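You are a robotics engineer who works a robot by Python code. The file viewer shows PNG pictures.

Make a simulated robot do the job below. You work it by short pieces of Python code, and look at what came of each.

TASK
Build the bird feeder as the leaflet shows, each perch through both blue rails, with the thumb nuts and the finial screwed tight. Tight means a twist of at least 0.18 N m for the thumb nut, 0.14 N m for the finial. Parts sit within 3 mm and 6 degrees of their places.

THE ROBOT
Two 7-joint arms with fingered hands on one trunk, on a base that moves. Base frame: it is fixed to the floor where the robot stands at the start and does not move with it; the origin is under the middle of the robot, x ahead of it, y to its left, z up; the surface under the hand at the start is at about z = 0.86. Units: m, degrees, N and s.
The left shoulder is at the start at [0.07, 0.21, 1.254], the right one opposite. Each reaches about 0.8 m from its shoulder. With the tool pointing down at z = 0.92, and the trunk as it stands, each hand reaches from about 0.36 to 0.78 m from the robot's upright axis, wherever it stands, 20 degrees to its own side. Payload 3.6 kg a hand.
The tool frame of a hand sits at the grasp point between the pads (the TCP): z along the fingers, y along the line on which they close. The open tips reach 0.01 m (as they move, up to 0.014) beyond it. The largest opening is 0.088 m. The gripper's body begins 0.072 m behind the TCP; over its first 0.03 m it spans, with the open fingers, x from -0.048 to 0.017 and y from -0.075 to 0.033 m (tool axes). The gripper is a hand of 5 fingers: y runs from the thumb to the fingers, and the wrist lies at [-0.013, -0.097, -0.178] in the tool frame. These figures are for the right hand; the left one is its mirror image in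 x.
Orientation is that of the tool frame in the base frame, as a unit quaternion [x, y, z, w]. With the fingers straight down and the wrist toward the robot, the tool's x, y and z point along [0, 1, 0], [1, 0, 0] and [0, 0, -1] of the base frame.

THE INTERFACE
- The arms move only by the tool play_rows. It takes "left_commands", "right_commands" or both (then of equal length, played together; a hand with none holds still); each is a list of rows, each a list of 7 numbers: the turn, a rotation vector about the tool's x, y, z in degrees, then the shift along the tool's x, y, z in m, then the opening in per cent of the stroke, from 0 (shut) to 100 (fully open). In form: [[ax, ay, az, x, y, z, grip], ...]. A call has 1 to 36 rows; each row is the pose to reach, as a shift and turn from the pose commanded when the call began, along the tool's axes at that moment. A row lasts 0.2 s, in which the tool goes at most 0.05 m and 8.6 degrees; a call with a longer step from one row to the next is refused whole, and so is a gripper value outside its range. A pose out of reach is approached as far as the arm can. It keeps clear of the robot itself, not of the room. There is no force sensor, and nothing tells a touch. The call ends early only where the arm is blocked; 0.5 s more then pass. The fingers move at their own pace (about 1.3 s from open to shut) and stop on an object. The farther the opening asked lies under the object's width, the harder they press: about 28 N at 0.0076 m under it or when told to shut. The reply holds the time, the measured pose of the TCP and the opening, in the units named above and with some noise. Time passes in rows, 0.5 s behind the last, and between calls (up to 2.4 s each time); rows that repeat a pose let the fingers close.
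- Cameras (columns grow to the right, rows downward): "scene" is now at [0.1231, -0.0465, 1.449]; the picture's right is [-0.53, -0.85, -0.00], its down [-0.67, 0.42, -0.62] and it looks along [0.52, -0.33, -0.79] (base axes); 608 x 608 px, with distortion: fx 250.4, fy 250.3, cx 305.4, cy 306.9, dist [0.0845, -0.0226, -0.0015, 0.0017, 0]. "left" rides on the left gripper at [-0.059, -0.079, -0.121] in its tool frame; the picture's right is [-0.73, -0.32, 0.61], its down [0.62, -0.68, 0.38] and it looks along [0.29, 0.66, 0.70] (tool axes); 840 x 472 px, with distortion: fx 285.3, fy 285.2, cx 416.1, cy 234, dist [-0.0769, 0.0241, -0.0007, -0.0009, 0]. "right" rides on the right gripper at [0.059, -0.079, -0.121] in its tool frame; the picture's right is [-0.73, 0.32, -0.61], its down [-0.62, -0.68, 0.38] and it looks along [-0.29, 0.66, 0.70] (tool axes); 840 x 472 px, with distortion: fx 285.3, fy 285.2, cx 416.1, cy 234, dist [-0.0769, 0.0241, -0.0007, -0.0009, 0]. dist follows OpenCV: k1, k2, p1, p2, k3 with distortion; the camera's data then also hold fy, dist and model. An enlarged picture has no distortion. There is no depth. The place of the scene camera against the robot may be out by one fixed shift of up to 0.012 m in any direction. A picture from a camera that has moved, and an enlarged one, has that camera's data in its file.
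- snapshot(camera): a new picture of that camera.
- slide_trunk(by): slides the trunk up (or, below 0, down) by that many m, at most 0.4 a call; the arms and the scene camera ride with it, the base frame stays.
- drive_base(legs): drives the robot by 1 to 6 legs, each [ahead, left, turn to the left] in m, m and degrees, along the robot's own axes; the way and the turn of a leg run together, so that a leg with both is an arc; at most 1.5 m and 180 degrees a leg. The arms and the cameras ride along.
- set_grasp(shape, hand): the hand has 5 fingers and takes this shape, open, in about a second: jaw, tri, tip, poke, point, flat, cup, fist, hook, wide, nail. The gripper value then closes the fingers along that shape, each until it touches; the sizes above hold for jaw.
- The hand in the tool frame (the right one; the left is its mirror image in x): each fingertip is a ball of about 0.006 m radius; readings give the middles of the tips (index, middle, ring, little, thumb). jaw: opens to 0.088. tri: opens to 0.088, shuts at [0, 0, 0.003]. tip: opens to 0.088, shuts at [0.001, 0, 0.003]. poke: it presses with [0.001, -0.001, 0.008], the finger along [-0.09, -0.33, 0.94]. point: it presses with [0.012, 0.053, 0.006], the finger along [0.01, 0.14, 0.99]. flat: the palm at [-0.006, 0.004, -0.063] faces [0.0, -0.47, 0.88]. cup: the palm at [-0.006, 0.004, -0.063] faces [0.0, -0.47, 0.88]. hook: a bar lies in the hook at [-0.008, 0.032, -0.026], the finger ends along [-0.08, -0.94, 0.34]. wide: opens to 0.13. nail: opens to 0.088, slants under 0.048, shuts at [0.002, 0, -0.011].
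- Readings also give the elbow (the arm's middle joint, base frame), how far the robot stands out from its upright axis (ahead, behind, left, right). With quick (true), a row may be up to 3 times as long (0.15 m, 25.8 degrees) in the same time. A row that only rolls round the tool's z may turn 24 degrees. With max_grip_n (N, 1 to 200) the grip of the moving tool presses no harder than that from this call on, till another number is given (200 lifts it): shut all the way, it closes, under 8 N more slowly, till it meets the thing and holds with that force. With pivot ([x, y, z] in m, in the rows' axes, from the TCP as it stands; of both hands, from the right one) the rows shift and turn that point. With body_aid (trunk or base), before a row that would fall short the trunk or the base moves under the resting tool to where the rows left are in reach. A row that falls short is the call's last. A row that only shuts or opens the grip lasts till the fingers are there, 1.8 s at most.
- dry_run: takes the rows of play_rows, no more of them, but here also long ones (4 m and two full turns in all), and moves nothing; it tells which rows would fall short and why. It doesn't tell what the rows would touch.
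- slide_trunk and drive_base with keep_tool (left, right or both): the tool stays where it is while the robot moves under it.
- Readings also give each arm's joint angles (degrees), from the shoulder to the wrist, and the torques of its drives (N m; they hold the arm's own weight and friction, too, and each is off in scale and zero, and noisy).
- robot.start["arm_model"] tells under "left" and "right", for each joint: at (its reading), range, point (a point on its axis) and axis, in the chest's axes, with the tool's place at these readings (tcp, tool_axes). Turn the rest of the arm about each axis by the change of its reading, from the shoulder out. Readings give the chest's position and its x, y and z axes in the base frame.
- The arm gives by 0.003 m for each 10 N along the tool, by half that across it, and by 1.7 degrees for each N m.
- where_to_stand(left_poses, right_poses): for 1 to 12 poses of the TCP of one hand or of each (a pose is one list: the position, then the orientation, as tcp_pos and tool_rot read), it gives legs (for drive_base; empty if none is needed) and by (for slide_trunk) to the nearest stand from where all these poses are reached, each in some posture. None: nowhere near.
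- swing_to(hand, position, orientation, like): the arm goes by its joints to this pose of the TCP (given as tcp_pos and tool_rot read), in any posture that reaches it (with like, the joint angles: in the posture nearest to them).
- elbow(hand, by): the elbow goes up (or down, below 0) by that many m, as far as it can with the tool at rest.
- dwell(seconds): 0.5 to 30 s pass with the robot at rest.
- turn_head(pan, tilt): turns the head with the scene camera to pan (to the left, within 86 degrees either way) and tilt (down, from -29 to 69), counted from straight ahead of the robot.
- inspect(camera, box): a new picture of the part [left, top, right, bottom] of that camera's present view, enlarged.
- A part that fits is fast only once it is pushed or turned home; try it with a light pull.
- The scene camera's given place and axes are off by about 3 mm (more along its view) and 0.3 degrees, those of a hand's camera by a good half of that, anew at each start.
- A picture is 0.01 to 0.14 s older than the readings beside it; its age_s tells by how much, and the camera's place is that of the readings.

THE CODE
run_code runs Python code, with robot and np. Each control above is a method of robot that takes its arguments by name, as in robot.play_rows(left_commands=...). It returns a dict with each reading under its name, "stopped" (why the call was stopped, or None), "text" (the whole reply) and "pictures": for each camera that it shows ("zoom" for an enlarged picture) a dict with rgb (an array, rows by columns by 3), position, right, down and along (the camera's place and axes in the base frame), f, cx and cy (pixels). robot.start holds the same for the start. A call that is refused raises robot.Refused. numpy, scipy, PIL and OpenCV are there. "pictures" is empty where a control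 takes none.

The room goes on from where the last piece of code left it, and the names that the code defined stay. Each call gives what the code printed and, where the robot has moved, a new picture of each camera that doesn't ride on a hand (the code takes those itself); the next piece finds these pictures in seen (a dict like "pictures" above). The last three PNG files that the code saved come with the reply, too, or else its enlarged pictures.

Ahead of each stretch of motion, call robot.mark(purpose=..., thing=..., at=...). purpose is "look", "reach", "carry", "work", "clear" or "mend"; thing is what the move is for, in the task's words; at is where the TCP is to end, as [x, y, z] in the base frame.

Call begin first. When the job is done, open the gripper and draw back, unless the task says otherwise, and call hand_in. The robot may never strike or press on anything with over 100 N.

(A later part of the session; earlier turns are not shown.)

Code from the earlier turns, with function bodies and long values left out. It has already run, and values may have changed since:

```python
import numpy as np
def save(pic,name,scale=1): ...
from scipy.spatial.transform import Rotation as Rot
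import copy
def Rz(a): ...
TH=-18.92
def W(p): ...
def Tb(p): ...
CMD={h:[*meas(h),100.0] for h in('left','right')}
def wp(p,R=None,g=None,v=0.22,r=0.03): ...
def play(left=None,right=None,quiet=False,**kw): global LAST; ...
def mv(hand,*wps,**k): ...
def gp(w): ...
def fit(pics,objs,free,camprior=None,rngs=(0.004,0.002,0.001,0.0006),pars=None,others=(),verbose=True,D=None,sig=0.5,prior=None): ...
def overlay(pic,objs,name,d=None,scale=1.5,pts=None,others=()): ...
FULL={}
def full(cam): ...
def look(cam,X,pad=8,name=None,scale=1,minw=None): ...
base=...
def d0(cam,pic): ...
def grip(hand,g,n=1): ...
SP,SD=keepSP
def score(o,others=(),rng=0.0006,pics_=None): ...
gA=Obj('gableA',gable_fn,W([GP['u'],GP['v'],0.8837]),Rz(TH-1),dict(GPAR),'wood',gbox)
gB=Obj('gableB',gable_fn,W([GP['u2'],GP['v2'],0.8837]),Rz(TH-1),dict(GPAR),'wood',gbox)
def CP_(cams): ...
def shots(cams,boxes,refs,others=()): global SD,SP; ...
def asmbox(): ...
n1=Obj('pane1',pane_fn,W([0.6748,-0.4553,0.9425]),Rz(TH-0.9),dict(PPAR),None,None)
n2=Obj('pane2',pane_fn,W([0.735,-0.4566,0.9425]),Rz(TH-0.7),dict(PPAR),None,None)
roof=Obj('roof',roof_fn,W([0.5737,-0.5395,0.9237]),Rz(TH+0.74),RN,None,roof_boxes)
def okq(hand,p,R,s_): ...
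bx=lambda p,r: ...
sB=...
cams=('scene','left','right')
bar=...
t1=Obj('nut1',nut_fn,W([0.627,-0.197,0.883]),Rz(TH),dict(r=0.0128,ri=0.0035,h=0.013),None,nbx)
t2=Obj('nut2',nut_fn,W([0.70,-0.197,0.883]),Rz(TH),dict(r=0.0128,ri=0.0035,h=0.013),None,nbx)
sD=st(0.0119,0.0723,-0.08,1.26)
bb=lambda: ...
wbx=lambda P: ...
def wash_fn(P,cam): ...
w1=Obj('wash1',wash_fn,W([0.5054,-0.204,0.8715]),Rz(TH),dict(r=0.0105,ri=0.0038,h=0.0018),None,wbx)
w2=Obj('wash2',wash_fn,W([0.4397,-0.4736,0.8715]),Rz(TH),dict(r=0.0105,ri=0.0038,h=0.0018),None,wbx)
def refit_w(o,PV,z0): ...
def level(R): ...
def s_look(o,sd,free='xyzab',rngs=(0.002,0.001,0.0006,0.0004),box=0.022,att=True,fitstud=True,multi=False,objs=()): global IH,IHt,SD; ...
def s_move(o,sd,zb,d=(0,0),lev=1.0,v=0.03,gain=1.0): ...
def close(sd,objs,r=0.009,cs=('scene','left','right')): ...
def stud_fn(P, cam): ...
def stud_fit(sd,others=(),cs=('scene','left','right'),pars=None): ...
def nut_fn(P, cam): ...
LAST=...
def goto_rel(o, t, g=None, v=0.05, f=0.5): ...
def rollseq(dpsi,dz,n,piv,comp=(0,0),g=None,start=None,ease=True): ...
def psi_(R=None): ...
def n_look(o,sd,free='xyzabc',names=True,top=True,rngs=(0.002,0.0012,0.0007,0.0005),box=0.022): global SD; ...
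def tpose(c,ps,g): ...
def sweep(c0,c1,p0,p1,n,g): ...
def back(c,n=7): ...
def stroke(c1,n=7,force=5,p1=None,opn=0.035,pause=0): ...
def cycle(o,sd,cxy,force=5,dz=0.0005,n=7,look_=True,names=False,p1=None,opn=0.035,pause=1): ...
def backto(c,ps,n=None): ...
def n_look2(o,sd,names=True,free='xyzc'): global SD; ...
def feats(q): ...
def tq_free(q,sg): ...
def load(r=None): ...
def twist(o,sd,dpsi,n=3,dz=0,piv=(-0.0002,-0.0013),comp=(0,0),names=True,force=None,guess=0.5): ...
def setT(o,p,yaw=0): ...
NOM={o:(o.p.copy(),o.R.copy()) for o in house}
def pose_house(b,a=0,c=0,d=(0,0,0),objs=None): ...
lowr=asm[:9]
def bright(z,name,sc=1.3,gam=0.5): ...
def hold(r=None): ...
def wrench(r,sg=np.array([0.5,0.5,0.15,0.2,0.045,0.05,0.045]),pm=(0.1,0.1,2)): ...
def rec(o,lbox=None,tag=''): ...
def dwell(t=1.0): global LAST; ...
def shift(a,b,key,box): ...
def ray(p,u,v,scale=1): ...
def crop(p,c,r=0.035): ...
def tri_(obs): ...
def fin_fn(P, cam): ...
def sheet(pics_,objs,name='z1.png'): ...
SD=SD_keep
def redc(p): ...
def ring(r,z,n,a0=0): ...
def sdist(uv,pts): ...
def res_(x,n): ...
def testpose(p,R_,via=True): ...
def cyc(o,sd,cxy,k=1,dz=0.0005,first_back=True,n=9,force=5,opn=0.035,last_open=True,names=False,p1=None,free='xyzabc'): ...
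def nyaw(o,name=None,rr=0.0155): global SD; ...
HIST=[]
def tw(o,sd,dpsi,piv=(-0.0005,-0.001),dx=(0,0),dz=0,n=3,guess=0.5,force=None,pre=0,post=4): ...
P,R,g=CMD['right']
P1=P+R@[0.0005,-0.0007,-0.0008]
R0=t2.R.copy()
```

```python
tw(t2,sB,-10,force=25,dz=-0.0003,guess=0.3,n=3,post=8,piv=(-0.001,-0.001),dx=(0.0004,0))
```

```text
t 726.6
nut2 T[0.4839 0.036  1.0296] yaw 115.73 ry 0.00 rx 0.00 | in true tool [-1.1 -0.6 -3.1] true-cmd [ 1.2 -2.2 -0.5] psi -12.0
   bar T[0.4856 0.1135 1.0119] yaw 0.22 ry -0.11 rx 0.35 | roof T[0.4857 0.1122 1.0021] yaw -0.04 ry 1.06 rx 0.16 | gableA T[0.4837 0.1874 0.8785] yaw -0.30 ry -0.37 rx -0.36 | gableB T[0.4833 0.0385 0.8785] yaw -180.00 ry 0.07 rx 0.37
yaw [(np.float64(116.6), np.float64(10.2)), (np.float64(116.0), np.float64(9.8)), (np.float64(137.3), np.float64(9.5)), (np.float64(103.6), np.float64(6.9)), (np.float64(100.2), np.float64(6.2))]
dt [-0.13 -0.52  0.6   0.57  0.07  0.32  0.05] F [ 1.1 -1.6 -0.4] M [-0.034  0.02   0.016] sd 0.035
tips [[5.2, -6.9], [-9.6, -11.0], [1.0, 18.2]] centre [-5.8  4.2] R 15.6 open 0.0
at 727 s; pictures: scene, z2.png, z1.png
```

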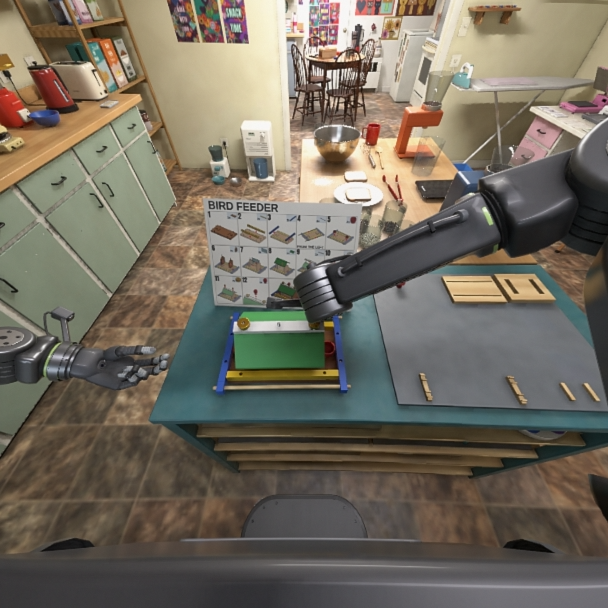

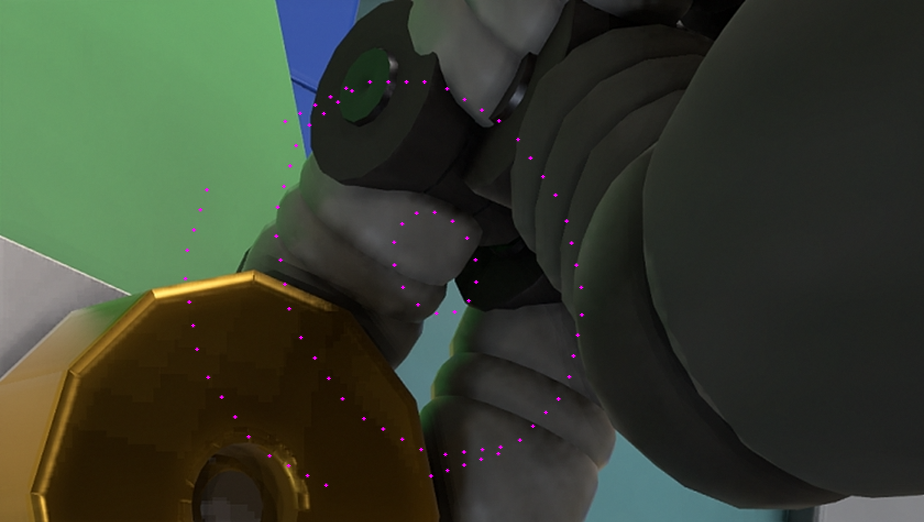

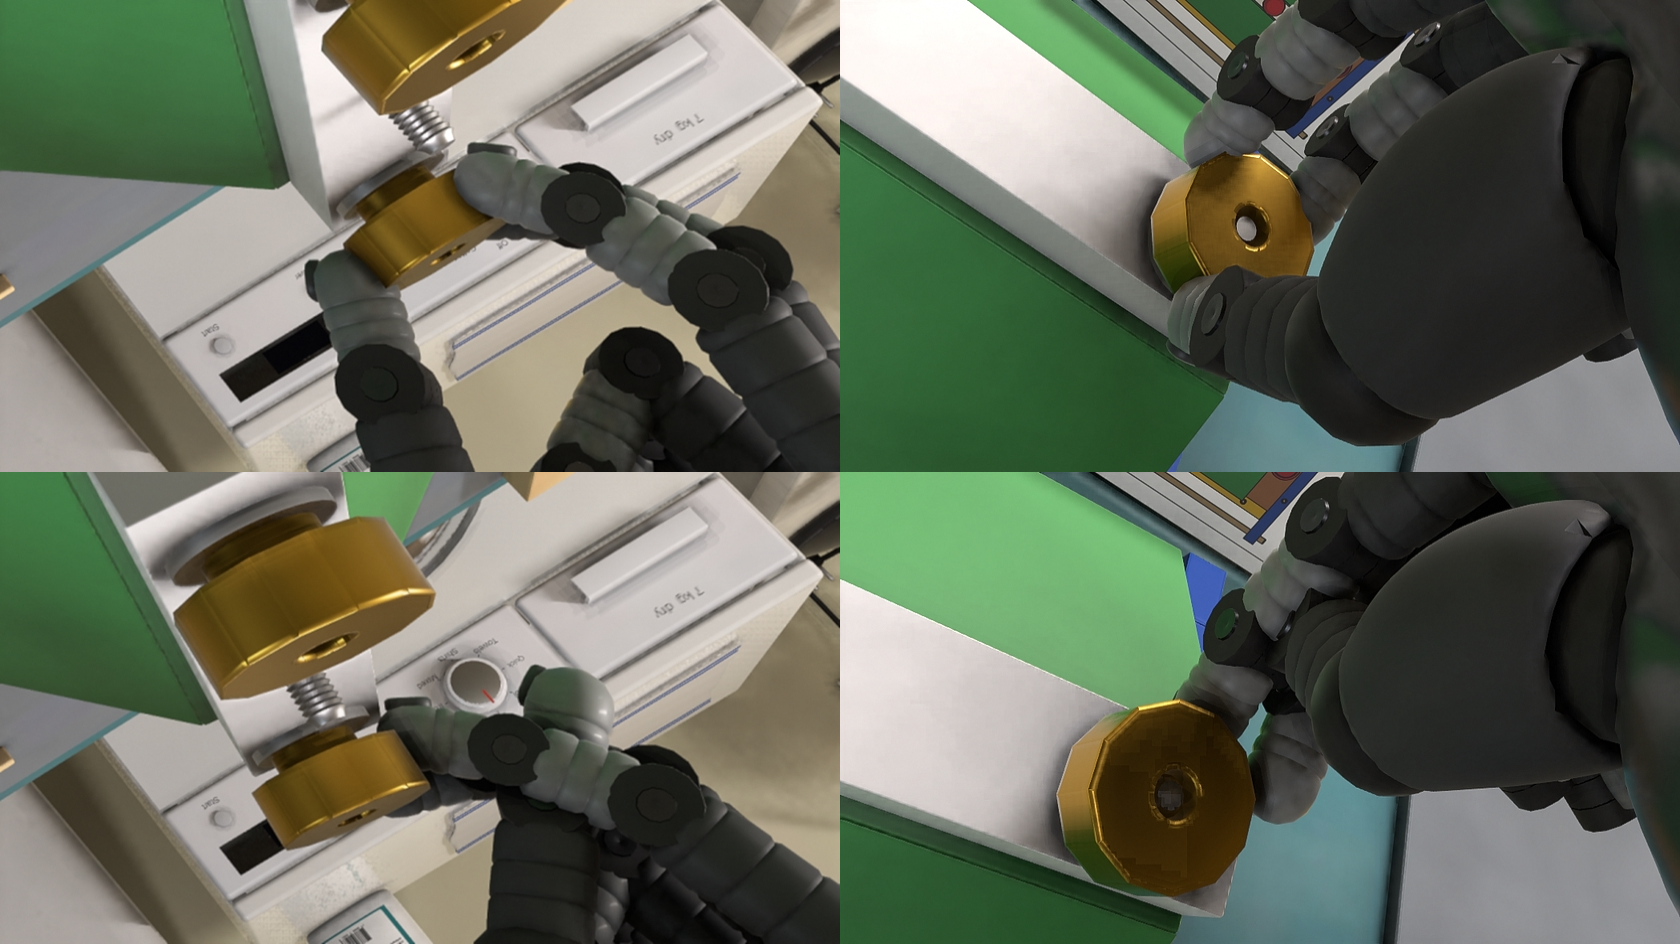

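```python
print(LAST['text'])
for c in cams: full(c)
b=np.vstack([asmbox(),bx(W([0.45,0.11,1.03]),0.03),bx(W([0.40,0.27,0.88]),0.02)])
look('scene',b,name='z1.png',scale=1.4); look('left',b,name='z2.png',scale=1.3); save(FULL['right'],'z3.png',1.4)
```

```text
time: 726.6
left_tcp_pos: [0.482, 0.2068, 1.0281]
left_tool_rot: [-0.073, -0.636, 0.763, 0.094]
left_opening: 0.0268
left_shape: tri
left_fingertips: [[-0.0082, 0.0189, 0.0021], [0.007, 0.0193, 0.0026], [0.0209, -0.0062, -0.0468], [0.0306, -0.0072, -0.0521], [-0.0003, -0.0197, 0.0019]]
left_joint angles: [69.9, 89.3, -101.0, 104.9, 156.5, -57.9, 70.2]
left_joint torques: [4.96, 3.95, 5.64, 1.53, 0.6, -0.06, -0.01]
left_elbow: [0.2965, 0.5264, 1.2416]
right_tcp_pos: [0.4696, -0.1209, 1.0261]
right_tool_rot: [0.869, 0.495, -0.001, 0.001]
right_opening: 0.0
right_shape: tri
right_fingertips: [[0.0052, -0.0069, -0.002], [-0.0096, -0.011, -0.0061], [-0.0217, -0.0031, -0.055], [-0.0317, -0.0038, -0.0593], [0.001, 0.0182, -0.0096]]
right_joint angles: [112.4, 17.1, -123.3, 117.8, 60.5, -71.9, 120.1]
right_joint torques: [17.55, 0.41, 4.07, -0.6, -0.22, 0.14, 0.07]
right_elbow: [0.2744, -0.3109, 1.3585]
right joints allow a turn about the tool's z of: [90.0, -70.0]
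trunk travel left (down, up): [-0.794, 0.146]
robot x, y, heading: [0.0347, 0.0645, -19.0]
stands out: [0.51, 0.267, 0.575, 0.344]
chest position: [0.037, 0.068, 1.258]
chest axes: [[0.9441, -0.3296, -0.0025], [0.3296, 0.9441, -0.001], [0.0027, 0.0001, 1.0]]
head pan, tilt: [0.0, 49.9]
at 727 s; pictures: z1.png, z2.png, z3.png
```

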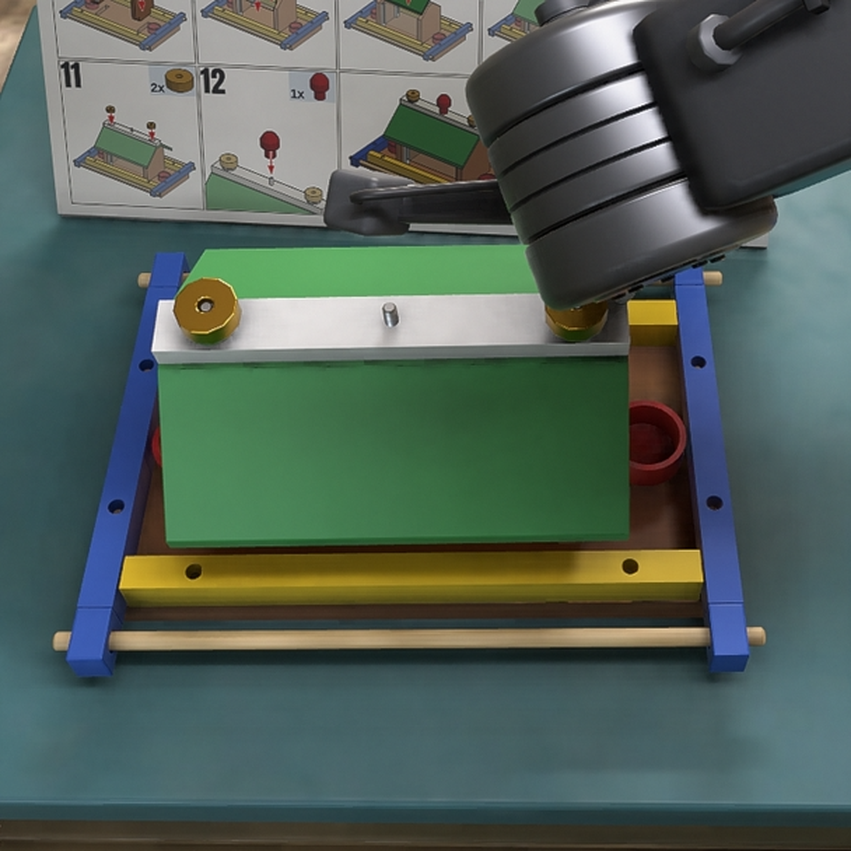

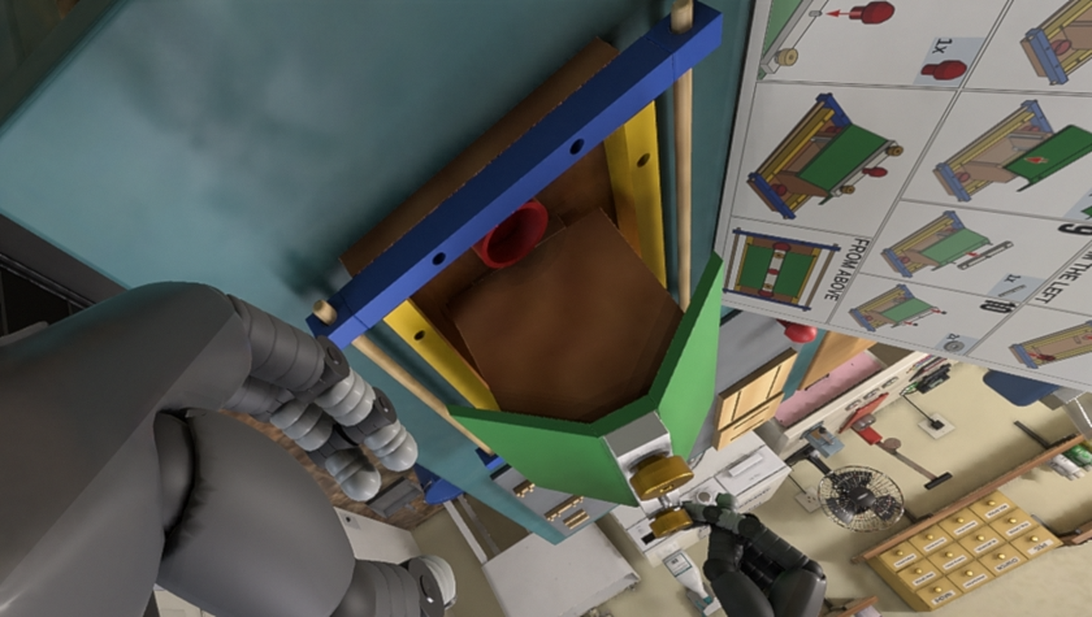

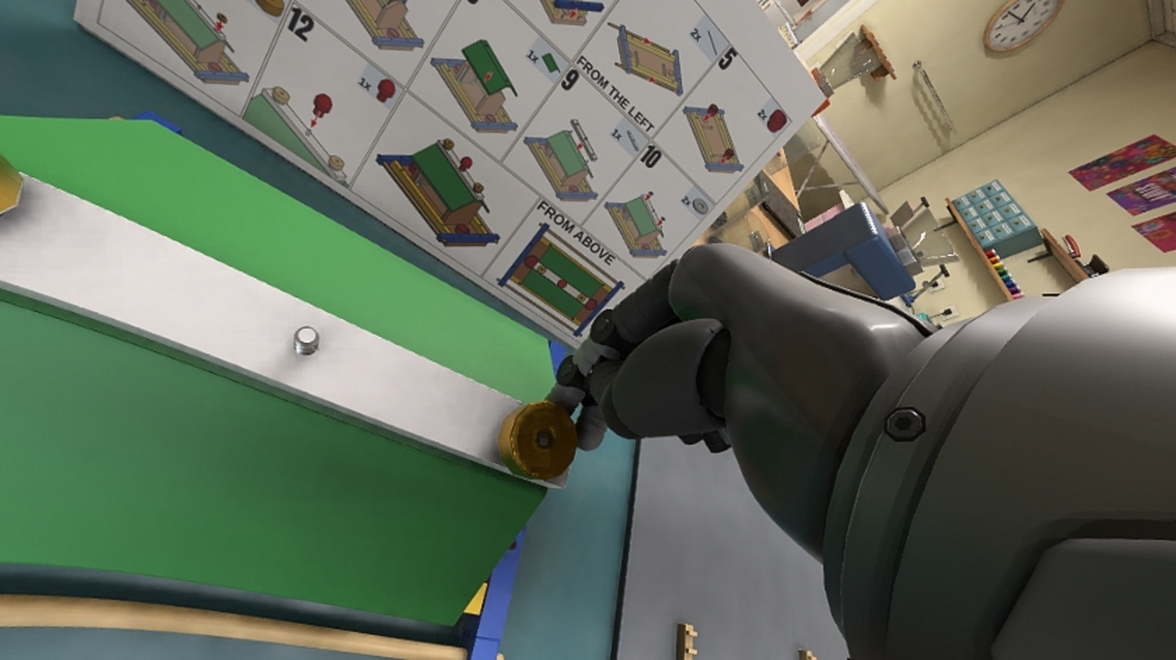

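```python
LOW0={o:(o.p.copy(),o.R.copy()) for o in lowr};NOM0=dict(NOM);print(lowr)
setT(t2,[0.4833,0.0377,1.0297],120);setT(t1,[0.4836,0.1876,1.0297],-36)
NOM0[t2]=(t2.p.copy(),t2.R.copy());NOM0[t1]=(t1.p.copy(),t1.R.copy());house=[gA,gB,roof,bar,t1,t2,w1,w2,n1,n2]
class Grp: pass
def rigid(du,dv,dc,b=0,a=0,c=0,d=(0,0,0)):
    global NOM
    pv=LOW0[base][0];M=Rz(dc)
    for o in lowr: o.p=pv+M@(LOW0[o][0]-pv)+W([du,dv,0]);o.R=M@LOW0[o][1]
    NOM={o:(pv+M@(p-pv)+W([du,dv,0]),M@R) for o,(p,R) in NOM0.items()}
    pv2=pv+M@(W([0.4337,0.0374,0.8785])-pv)+W([du,dv,0]);M2=M@Rz(TH)@Rot.from_euler('zyx',[c,b,a],degrees=True).as_matrix()@Rz(-TH)@M.T
    for o in house: o.p=pv2+M2@(NOM[o][0]-pv2)+W(d);o.R=M2@NOM[o][1]
SDo=copy.deepcopy(SD);SPo=SP
SP=[];SD={}
for c in cams:
    z=look(c,b,pad=10);SP.append((z,c));SD[c]=d0(c,z)+(SDs[c] if 'SDs' in globals() else 0)
SD['scene']=SD['scene']+np.array([0.0011,0.0001,-0.0004,0.0015,-0.0014,-0.003]);SD['left']=SD['left']+np.array([-0.0008,-0.0026,0.0002,0.0021,-0.0017,-0.0035])
res=[]
for du in np.arange(-0.006,0.0061,0.002):
  for dv in np.arange(0,0.0161,0.002):
    for dc in(-2,-1,0,1,2):
        rigid(du,dv,dc,-7);res.append((sum(score(o,[roof],0.0012,SP[:2]) for o in lowr[1:7]),du,dv,dc))
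res.sort(reverse=True);print(np.round(res[:4],4));_,du,dv,dc=res[0];rigid(du,dv,dc,-7)
fit(SP[:2],lowr,{o:'xyc' for o in lowr[:5]}|{o:'xy' for o in lowr[5:]},D=SD,rngs=(0.002,0.001,0.0006),verbose=False,others=[roof,gA,gB])
for o in lowr: print(o,(Tb(o.p-LOW0[o][0])*1000).round(1))
for j in range(2): overlay(SP[j][0],lowr+house[:6],f'z{j+1}.png',SD[SP[j][1]],scale=1.3)
```

```text
[base T[0.4837 0.1128 0.8783] yaw -0.09 ry 0.00 rx 0.00, yN T[0.5566 0.113  0.8983] yaw -0.08 ry 0.00 rx 0.00, yF T[0.4117 0.1128 0.8983] yaw 0.24 ry 0.00 rx 0.00, bN T[0.4845 0.2543 0.8984] yaw 89.95 ry 0.40 rx 0.03, bF T[ 0.4841 -0.0289  0.8985] yaw 90.39 ry -0.05 rx -0.17, p1 T[0.5867 0.1123 0.8877] yaw -0.43 ry 6.08 rx -0.12, p2 T[0.383  0.1135 0.8877] yaw -0.08 ry -19.99 rx -0.08, cup1 T[0.4842 0.0011 0.8785] yaw 0.00 ry 0.00 rx 0.00, cup2 T[0.4827 0.2257 0.8785] yaw -0.09 ry 0.15 rx 0.02]
[[748.5394   0.       0.01     0.    ]
 [654.3742  -0.002    0.01     0.    ]
 [561.3421   0.004    0.01     0.    ]
 [555.5032   0.       0.01     1.    ]]
base T[0.4829 0.1218 0.8783] yaw 0.03 ry 0.00 rx 0.00 [-0.8  9.   0. ]
yN T[0.5554 0.1223 0.8983] yaw -0.12 ry 0.00 rx 0.00 [-1.3  9.2  0. ]
yF T[0.4109 0.1224 0.8983] yaw 0.24 ry 0.00 rx 0.00 [-0.9  9.6  0. ]
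bN T[0.4835 0.2643 0.8984] yaw 89.93 ry 0.40 rx 0.03 [-1. 10.  0.]
bF T[ 0.4834 -0.0195  0.8985] yaw 90.32 ry -0.05 rx -0.17 [-0.7  9.4  0. ]
p1 T[0.5857 0.1217 0.8877] yaw -0.43 ry 6.08 rx -0.12 [-1.   9.3  0. ]
p2 T[0.3821 0.1226 0.8877] yaw -0.08 ry -19.99 rx -0.08 [-0.9  9.1  0. ]
cup1 T[0.4831 0.0102 0.8785] yaw 0.00 ry 0.00 rx 0.00 [-1.1  9.   0. ]
cup2 T[0.482  0.2346 0.8785] yaw -0.09 ry 0.15 rx 0.02 [-0.8  8.9  0. ]
at 727 s; pictures: z1.png, z2.png
```

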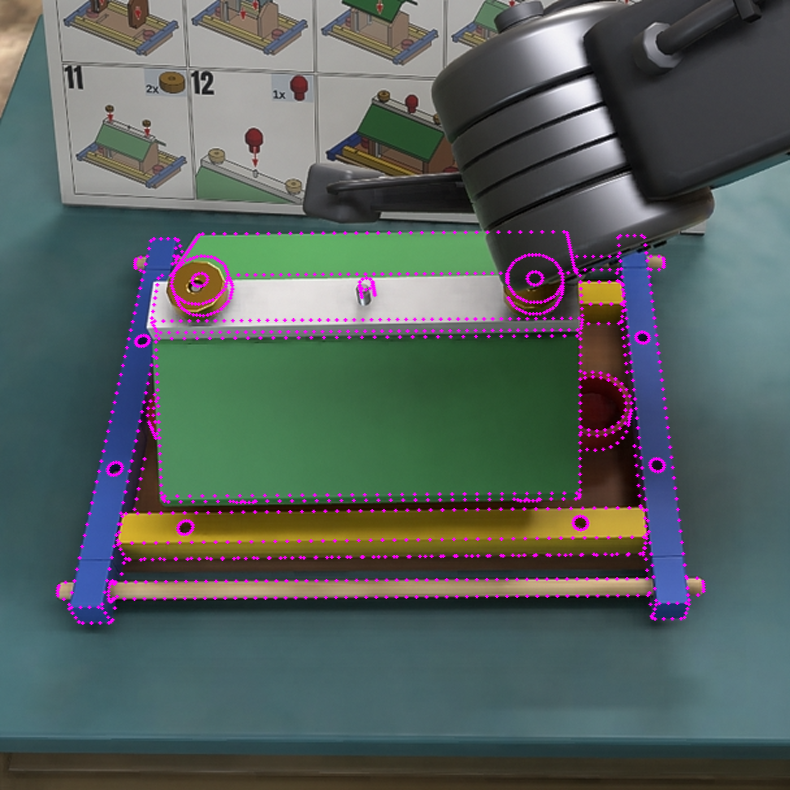

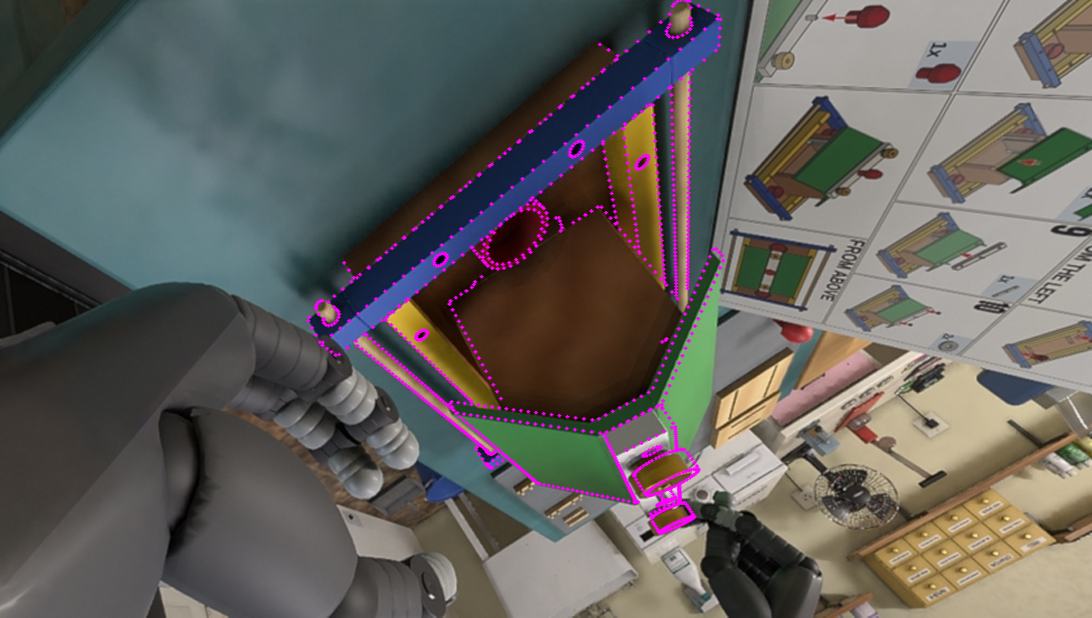

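```python
res=[]
for b_ in np.arange(-10,-6,0.5):
  for c_ in (-2,-1,0,1):
    for a_ in (-1,0):
        rigid(-0.0009,0.0093,0,b_,a_,c_,(0.001,0.0005,0));res.append((sum(score(o,[q for q in house[:6] if q is not o],0.0012,SP[:2]) for o in(roof,bar,t1,t2)),b_,a_,c_))
res.sort(reverse=True);print(np.round(res[:4],2));_,b_,a_,c_=res[0];rigid(-0.0009,0.0093,0,b_,a_,c_,(0.001,0.0005,0))
gA.par['ten']=1
SD=fit(SP,lowr+house[:6],{gA:'xyzabc',roof:'xyzabc',bar:'xyzabc',t1:'xyzab',t2:'xyzab'},CP_(cams),D=SD,rngs=(0.003,0.002,0.001,0.0006),verbose=False)
gA.par['ten']=0
print(gA,roof,bar,t1,t2,sep='\n')
for x,z in[(-0.05,0),(0.05,0),(-0.03,-0.014),(0.03,-0.014)]: print(x,z,Tb(gA.w([x,0,z])).round(4))
z=look('left',np.array([gA.w([x,0,z]) for x in(-0.055,0.06) for z in(-0.02,0.02)]),pad=4);bright(z,'z1.png')
overlay(SP[0][0],lowr+house[:6],'z2.png',SD['scene'],scale=1.3);overlay(SP[2][0],lowr+house[:6],'z3.png',SD['right'],scale=1.3)
```

```text
[[646.06  -7.5    0.     1.  ]
 [601.06  -7.     0.     1.  ]
 [595.89  -8.    -1.     0.  ]
 [595.05  -8.     0.     0.  ]]
gableA T[0.4811 0.1999 0.8864] yaw -0.47 ry -7.53 rx 1.95
roof T[0.467 0.125 1.008] yaw 0.51 ry -6.34 rx -0.60
bar T[0.4637 0.1248 1.019 ] yaw 0.59 ry -8.08 rx -0.45
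nut1 T[0.461  0.1985 1.0347] yaw -35.35 ry -6.93 rx 5.40
nut2 T[0.4606 0.0493 1.0356] yaw 120.61 ry 7.36 rx -7.93
-0.05 0 [0.4316 0.2003 0.8799]
0.05 0 [0.5307 0.1995 0.893 ]
-0.03 -0.014 [0.4532 0.2006 0.8686]
0.03 -0.014 [0.5127 0.2001 0.8765]
at 727 s; pictures: z1.png, z2.png, z3.png
```

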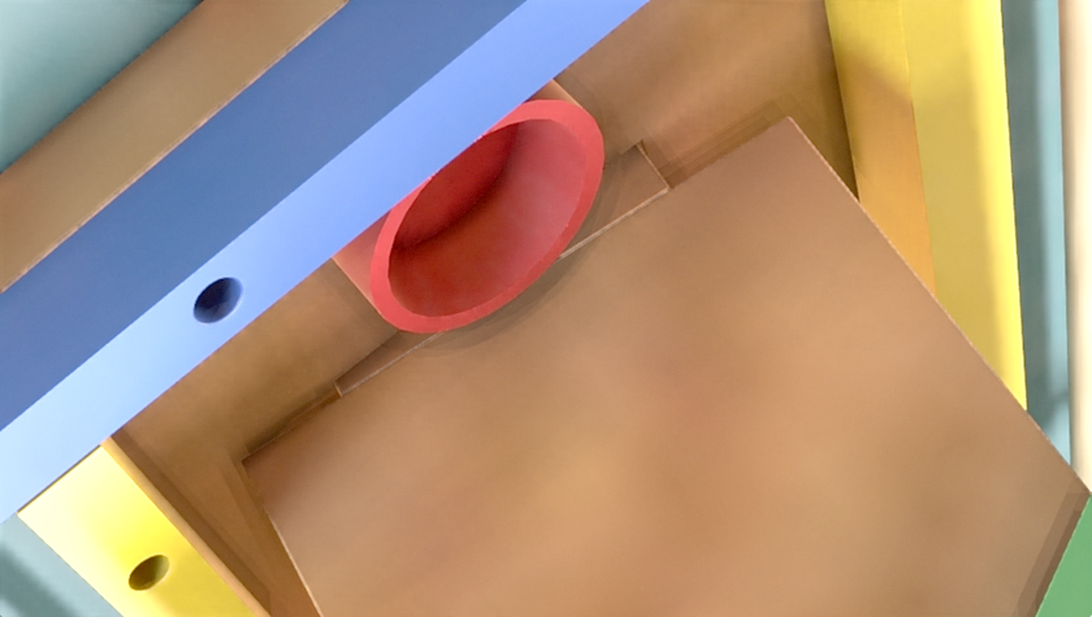

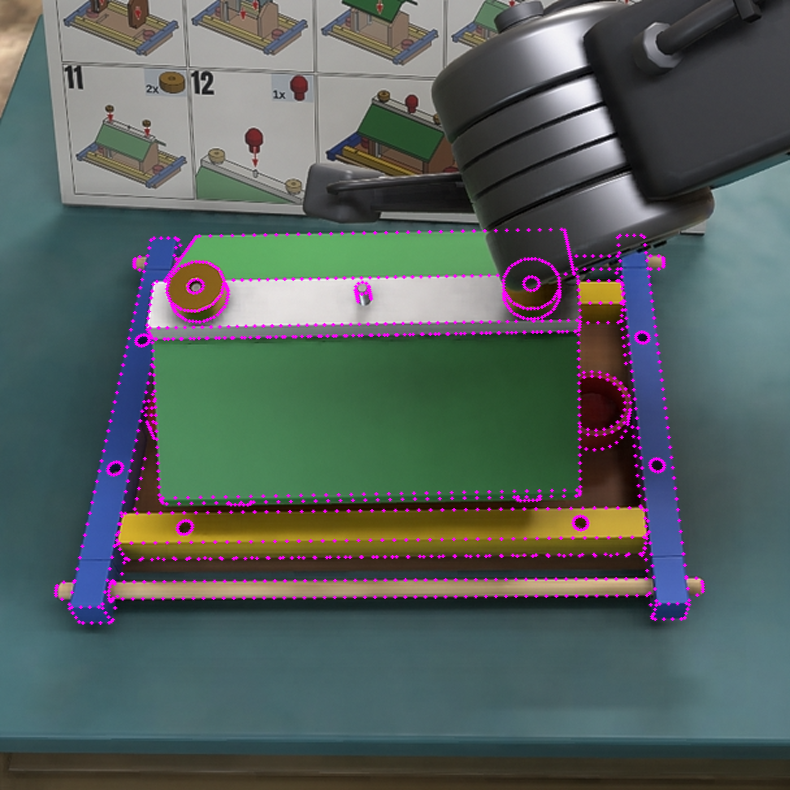

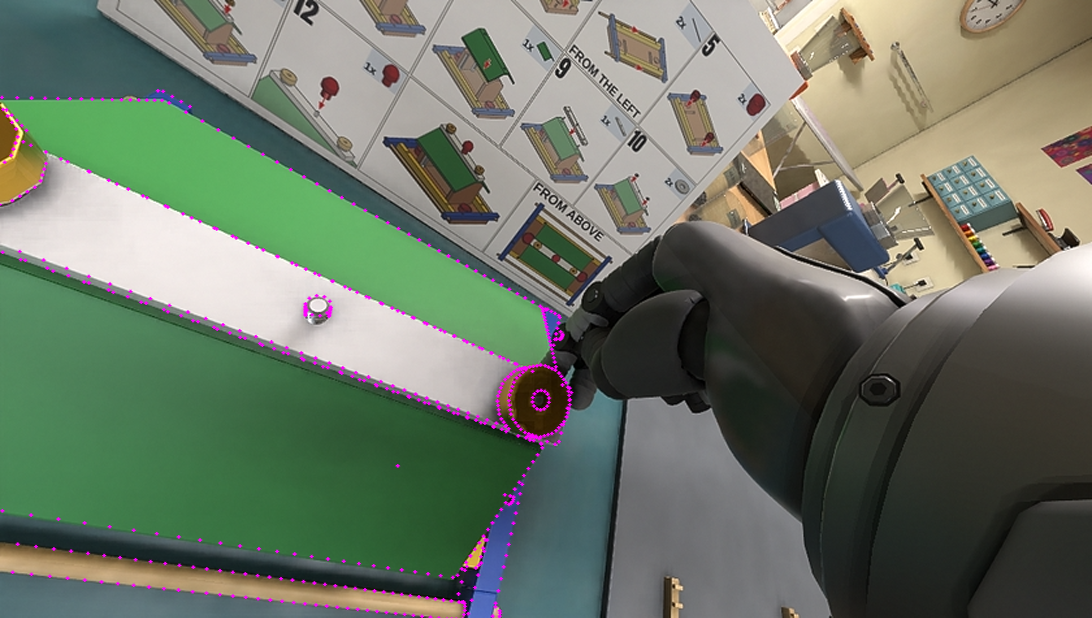

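```python
P,R,g=CMD['right'];P1=P+W([0.032,0.0,0.001])
robot.mark(purpose="mend",thing="house of the bird feeder (let it settle back into its slots)",at=P1.tolist())
s=mv('right',wp(P1,R,0,v=0.022))
r=play(right=s,max_grip_n=5);print(LAST['right_fingertips'])
rigid(-0.0009,0.0093,0)
hb=bx(W([0.483,0.047,1.02]),0.025)
shots(cams,{c:[hb,np.vstack([asmbox(),bx(W([0.46,0.11,1.0]),0.03)])] for c in cams},lowr,others=[roof,gA,gB])
SD=fit(SP,lowr+house[:6],{gA:'xyzabc',gB:'xyzab',roof:'xyzabc',bar:'xyzabc',t1:'xyz',t2:'xyz'},CP_(cams),D=SD,rngs=(0.003,0.002,0.001,0.0006),verbose=False)
print(gA,gB,roof,bar,t1,t2,sep='\n')
for j,i in enumerate((1,3,4)): overlay(SP[i][0],lowr+house[:6],f'z{j+1}.png',SD[SP[i][1]],scale=1.3)
```

```text
t 728.9 stopped: None
  right T [0.515  0.0385 1.0281] err mm [-0.6 -0.7  0.1] deg [-0.16 -0.01  0.25] open 0.0 q [111.2, 17.1, -122.9, 111.2, 61.7, -69.4, 114.3] tq [18.57, 1.08, 3.5, -1.25, -0.31, -0.16, 0.08]
[[0.0072, 0.0, 0.0031], [-0.0076, -0.0077, -0.0011], [-0.0208, -0.0047, -0.0495], [-0.0312, -0.0065, -0.0539], [0.0005, 0.0119, -0.0052]]
gableA T[0.4822 0.1982 0.8792] yaw 0.58 ry -0.30 rx 0.17
gableB T[0.4709 0.0494 0.9132] yaw -179.98 ry 4.42 rx 1.40
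roof T[0.4819 0.1237 1.0014] yaw 0.44 ry -0.22 rx -0.03
bar T[0.4828 0.1235 1.0127] yaw 0.55 ry 0.37 rx -0.06
nut1 T[0.4822 0.1974 1.0296] yaw -36.00 ry 0.00 rx 0.00
nut2 T[0.4819 0.0476 1.0294] yaw 120.00 ry 0.00 rx 0.00
at 730 s; pictures: scene, z1.png, z2.png, z3.png
```

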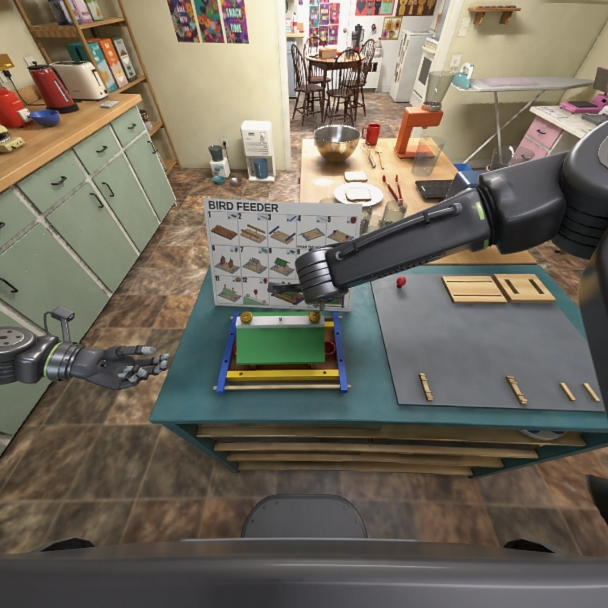

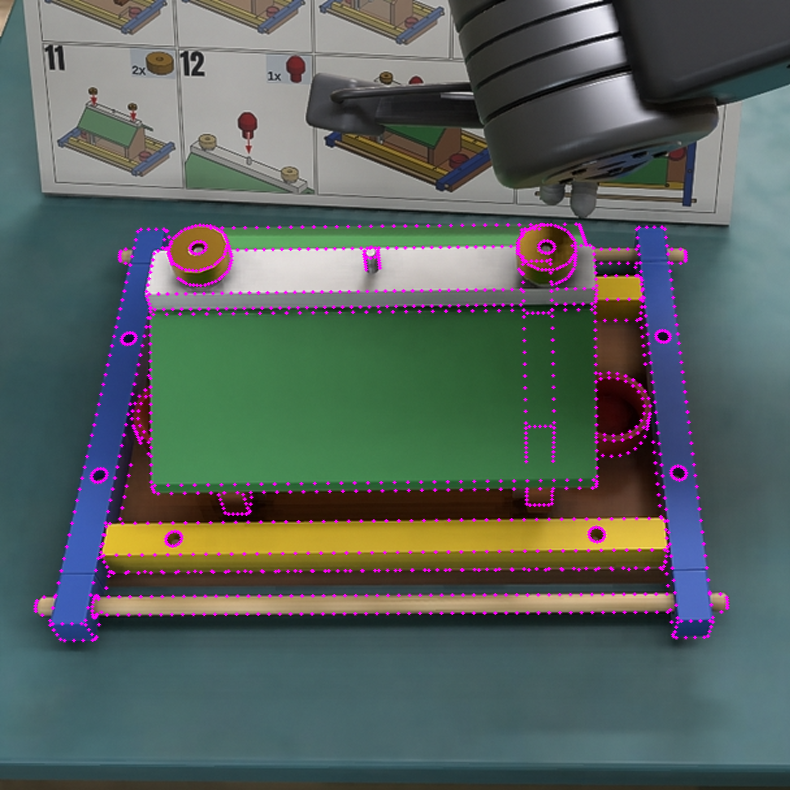

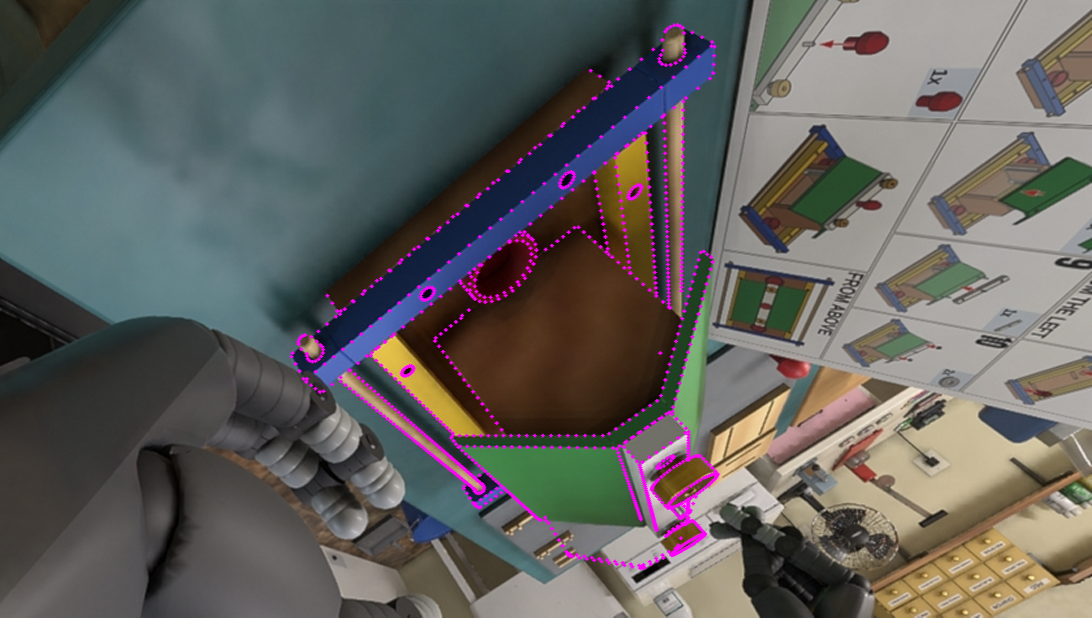

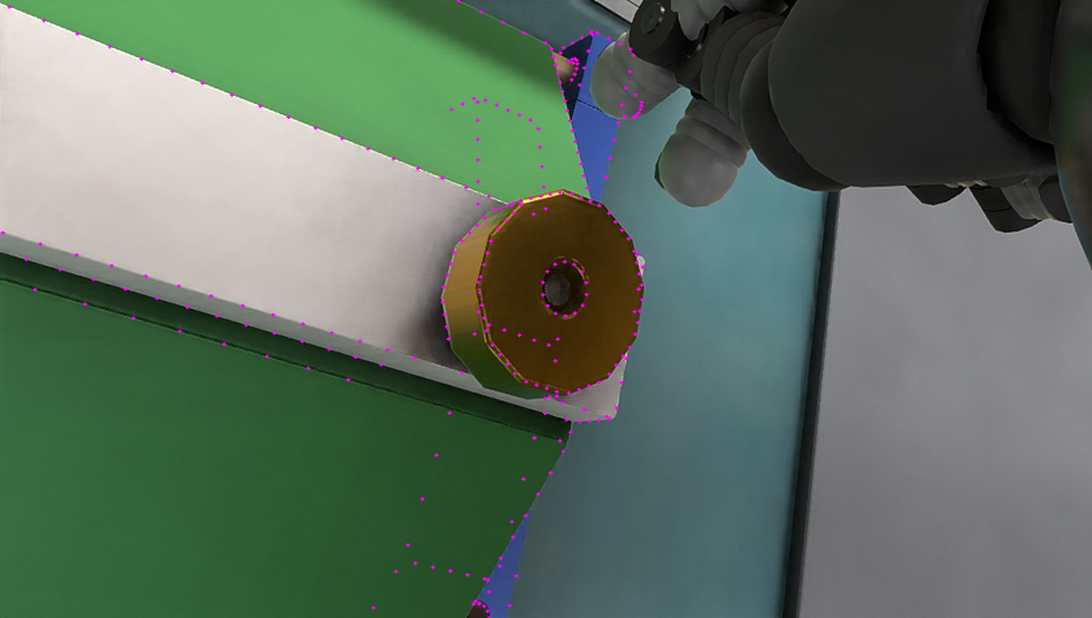

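```python
gB.p,gB.R=NOM[gB][0].copy(),NOM[gB][1].copy();gA.p,gA.R=NOM[gA][0].copy(),NOM[gA][1].copy()
shots(cams,{c:[hb,np.vstack([asmbox(),bx(W([0.46,0.11,1.0]),0.03)])] for c in cams},lowr,others=[roof,gA,gB])
SD=fit(SP,lowr+house[:6],{gA:'xyab',gB:'xyab',roof:'xyzabc',bar:'xyzabc',t1:'xyz',t2:'xyz'},CP_(cams),D=SD,rngs=(0.002,0.001,0.0006),verbose=False,prior={q:[.0005,.0005,.0005,1,1,1] for q in(gA,gB)})
print(gA,gB,roof,bar,t1,t2,sep='\n')
nyaw(t2,'z2.png')
z=look('scene',np.array([W([0.44,v,z]) for v in(0.035,0.21) for z in(0.875,0.90)]),pad=3);q=dict(z);q['rgb']=np.clip((z['rgb']/255.)**0.5*330-30,0,255);overlay(q,[gA,gB],'z1.png',SD['scene'],scale=1.6,others=[roof])
def nyaw2(o,cam='scene',name=None,rr=0.013):
    global SD
    z=look(cam,bx(o.p-[0,0,0.002],rr),pad=2);out=[];SD_=SD
    for dy in(-12,-6,0,6,12):
        q=copy.copy(o);q.R=Rz(dy)@o.R
        try: fit([(z,cam)],[q],{q:'xyzc'},D=SD,rngs=(0.0008,0.0005,0.0003,0.0002),verbose=False,prior={q:[.001,.001,.0005,9,9,90]})
        except Exception as e: continue
        out.append((score(q,(),0.00015,[(z,cam)]),q))
    SD=SD_;yw=lambda q:np.degrees(np.arctan2(*Tb(q.R[:,0])[[1,0]]))
    out.sort(key=lambda t:-t[0]);print('yaw',cam,[(round(yw(q),1),round(s_,1)) for s_,q in out])
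    if name: overlay(z,[out[0][1]],name,SD[cam],scale=1.1)
nyaw2(t1,'scene','z3.png');nyaw2(t1,'left');nyaw2(t2,'scene')
```

```text
gableA T[0.4824 0.1975 0.8785] yaw -0.30 ry -0.24 rx -0.09
gableB T[0.4824 0.0469 0.8785] yaw 180.00 ry 0.13 rx 0.12
roof T[0.4819 0.1237 1.0014] yaw 0.42 ry -0.19 rx -0.04
bar T[0.4829 0.1235 1.0126] yaw 0.53 ry 0.39 rx -0.10
nut1 T[0.4822 0.1974 1.0297] yaw -36.00 ry 0.00 rx 0.00
nut2 T[0.482  0.0477 1.0295] yaw 120.00 ry 0.00 rx 0.00
yaw [(np.float64(122.0), np.float64(56.4)), (np.float64(122.0), np.float64(55.5)), (np.float64(121.9), np.float64(54.7)), (np.float64(128.7), np.float64(34.5)), (np.float64(111.2), np.float64(32.9))]
yaw scene [(np.float64(-33.2), np.float64(55.3)), (np.float64(-33.2), np.float64(54.8)), (np.float64(-33.2), np.float64(54.5)), (np.float64(-33.4), np.float64(54.4)), (np.float64(-48.3), np.float64(44.0))]
yaw left [(np.float64(-34.3), np.float64(42.7)), (np.float64(-34.6), np.float64(42.4)), (np.float64(-34.4), np.float64(42.4)), (np.float64(-34.6), np.float64(42.3)), (np.float64(-26.4), np.float64(30.2))]
yaw scene [(np.float64(122.5), np.float64(46.4)), (np.float64(122.5), np.float64(46.4)), (np.float64(122.6), np.float64(46.4)), (np.float64(111.7), np.float64(37.9)), (np.float64(131.9), np.float64(36.9))]
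at 739 s; pictures: z2.png, z1.png, z3.png
```

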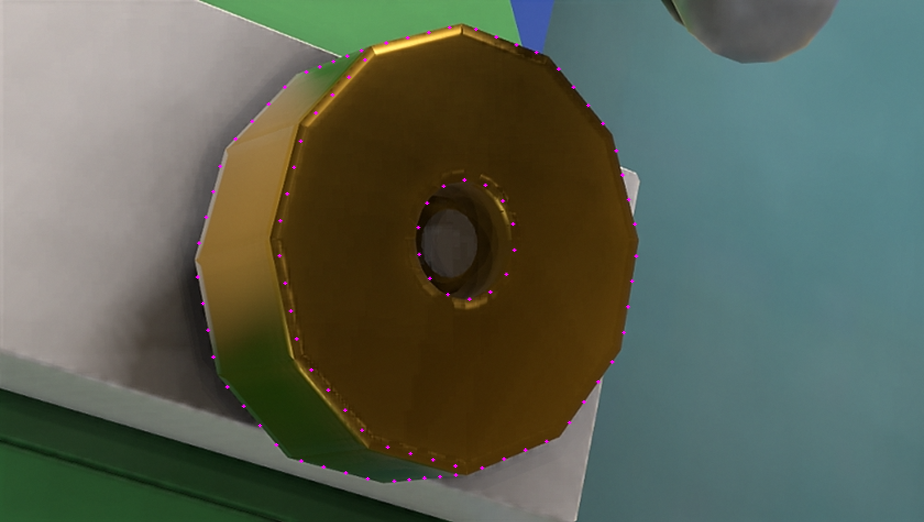

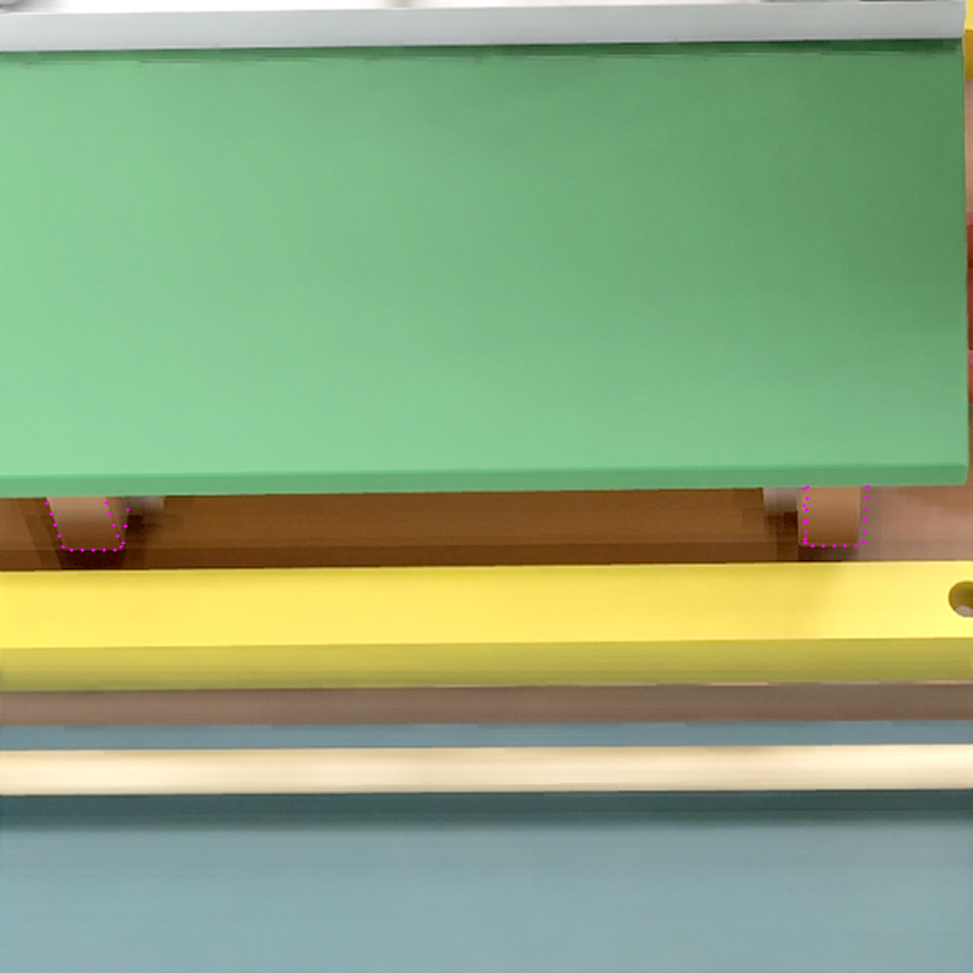

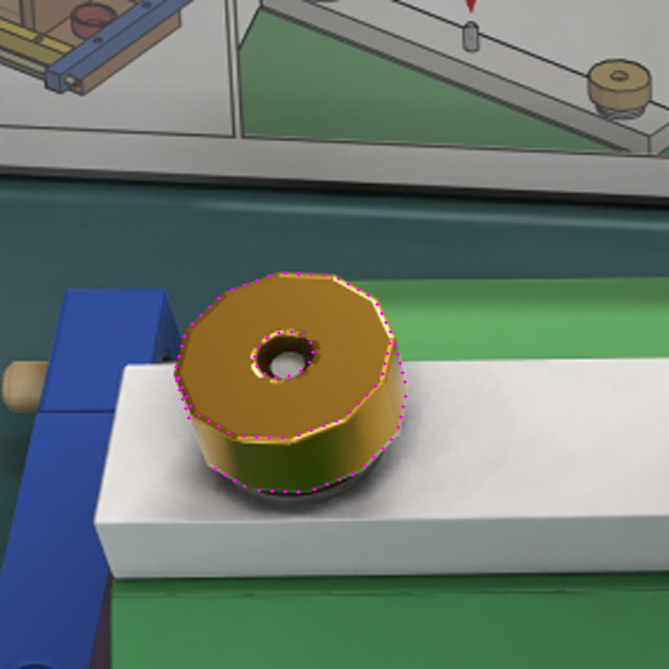

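```python
def Rs(hand,az,p):
    a,p=np.radians(az),np.radians(p);z=np.array([np.cos(a)*np.cos(p),np.sin(a)*np.cos(p),-np.sin(p)]);x=np.array([np.cos(a)*np.sin(p),np.sin(a)*np.sin(p),np.cos(p)])*(1 if hand=='right' else -1)
    return Rz(TH)@np.array([x,np.cross(z,x),z]).T
print(sD,LAST['right_joint angles'],LAST['right_fingertips'])
for hand,o,azs in(('right',t2,(135,122,107,92,77,62,47)),('left',t1,(-50,-64,-79,-94,-109,-124,-139))):
  for p in(25,35):
    for az in azs:
        R_=Rs(hand,az,p);P_=o.p-[0,0,0.0052]-R_@[0,0,0.003];q,m=okq(hand,P_,R_,sD);print(hand,p,az,None if q is None else np.round(q),round(m))
```

```text
(np.float64(0.03470017426970669), np.float64(0.06453524545279103), -19.0, 1.26) [111.2, 17.1, -122.9, 111.2, 61.7, -69.4, 114.3] [[0.0072, 0.0, 0.0031], [-0.0076, -0.0077, -0.0011], [-0.0208, -0.0047, -0.0495], [-0.0312, -0.0065, -0.0539], [0.0005, 0.0119, -0.0052]]
right 25 135 [ 57.  39. -70.  83. 135. -55.  -8.] 26
right 25 122 [ 48.  44. -63.  96. 123. -41.   5.] 40
right 25 107 [ 24.  38. -35. 108.  85. -43.  33.] 36
right 25 92 [  7.  20. -16. 119.  55. -54.  46.] 25
right 25 77 [ -3.  -3.  -7. 126.  32. -62.  43.] 18
right 25 62 [-10.  -9. -13. 130.   8. -55.  56.] 14
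right 25 47 [-11.  -6. -25. 131. -23. -53.  85.] 13
right 35 135 [ 66.  42. -81.  89. 132. -47.  -7.] 32
right 35 122 [ 58.  47. -74. 100. 115. -36.  13.] 44
right 35 107 [  87.   50. -114.  112.   80.   -4.   65.] 32
right 35 92 [ 15.  29. -26. 121.  46. -55.  58.] 23
right 35 77 [  5.  13. -19. 128.  23. -65.  63.] 16
right 35 62 [ -5. -10. -15. 132.  -1. -67.  55.] 12
right 35 47 [ -6.  -9. -26. 131. -25. -67.  78.] 13
left 25 -50 [ 45.  61. -82. 136. -19. -65. 162.] 8
left 25 -64 [ 43.  67. -77. 132. -16. -41. 157.] 12
left 25 -79 [  4.  52. -23. 125.  46. -28.  78.] 19
left 25 -94 [ 57.  69. -84. 115. 135.  -6.   6.] 29
left 25 -109 [ 31.  58. -45. 103. 121. -38.   7.] 41
left 25 -124 [ 45.  53. -57.  90. 134. -54.  -8.] 27
left 25 -139 [ 64.  48. -80.  76. 149. -67. -23.] 14
left 35 -50 [ 53.  59. -85. 138.  -5. -72. 152.] 6
left 35 -64 [ 55.  66. -85. 134.  -0. -49. 145.] 10
left 35 -79 [ 41.  68. -65. 128.  22. -29. 115.] 16
left 35 -94 [  76.   69. -102.  119.   62.   -8.   79.] 25
left 35 -109 [ 58.  65. -77. 108. 122. -27.   9.] 36
left 35 -124 [ 55.  58. -69.  96. 130. -47.  -6.] 34
left 35 -139 [ 69.  51. -85.  83. 144. -61. -22.] 20
at 739 s; pictures: none, as the robot has not moved
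```

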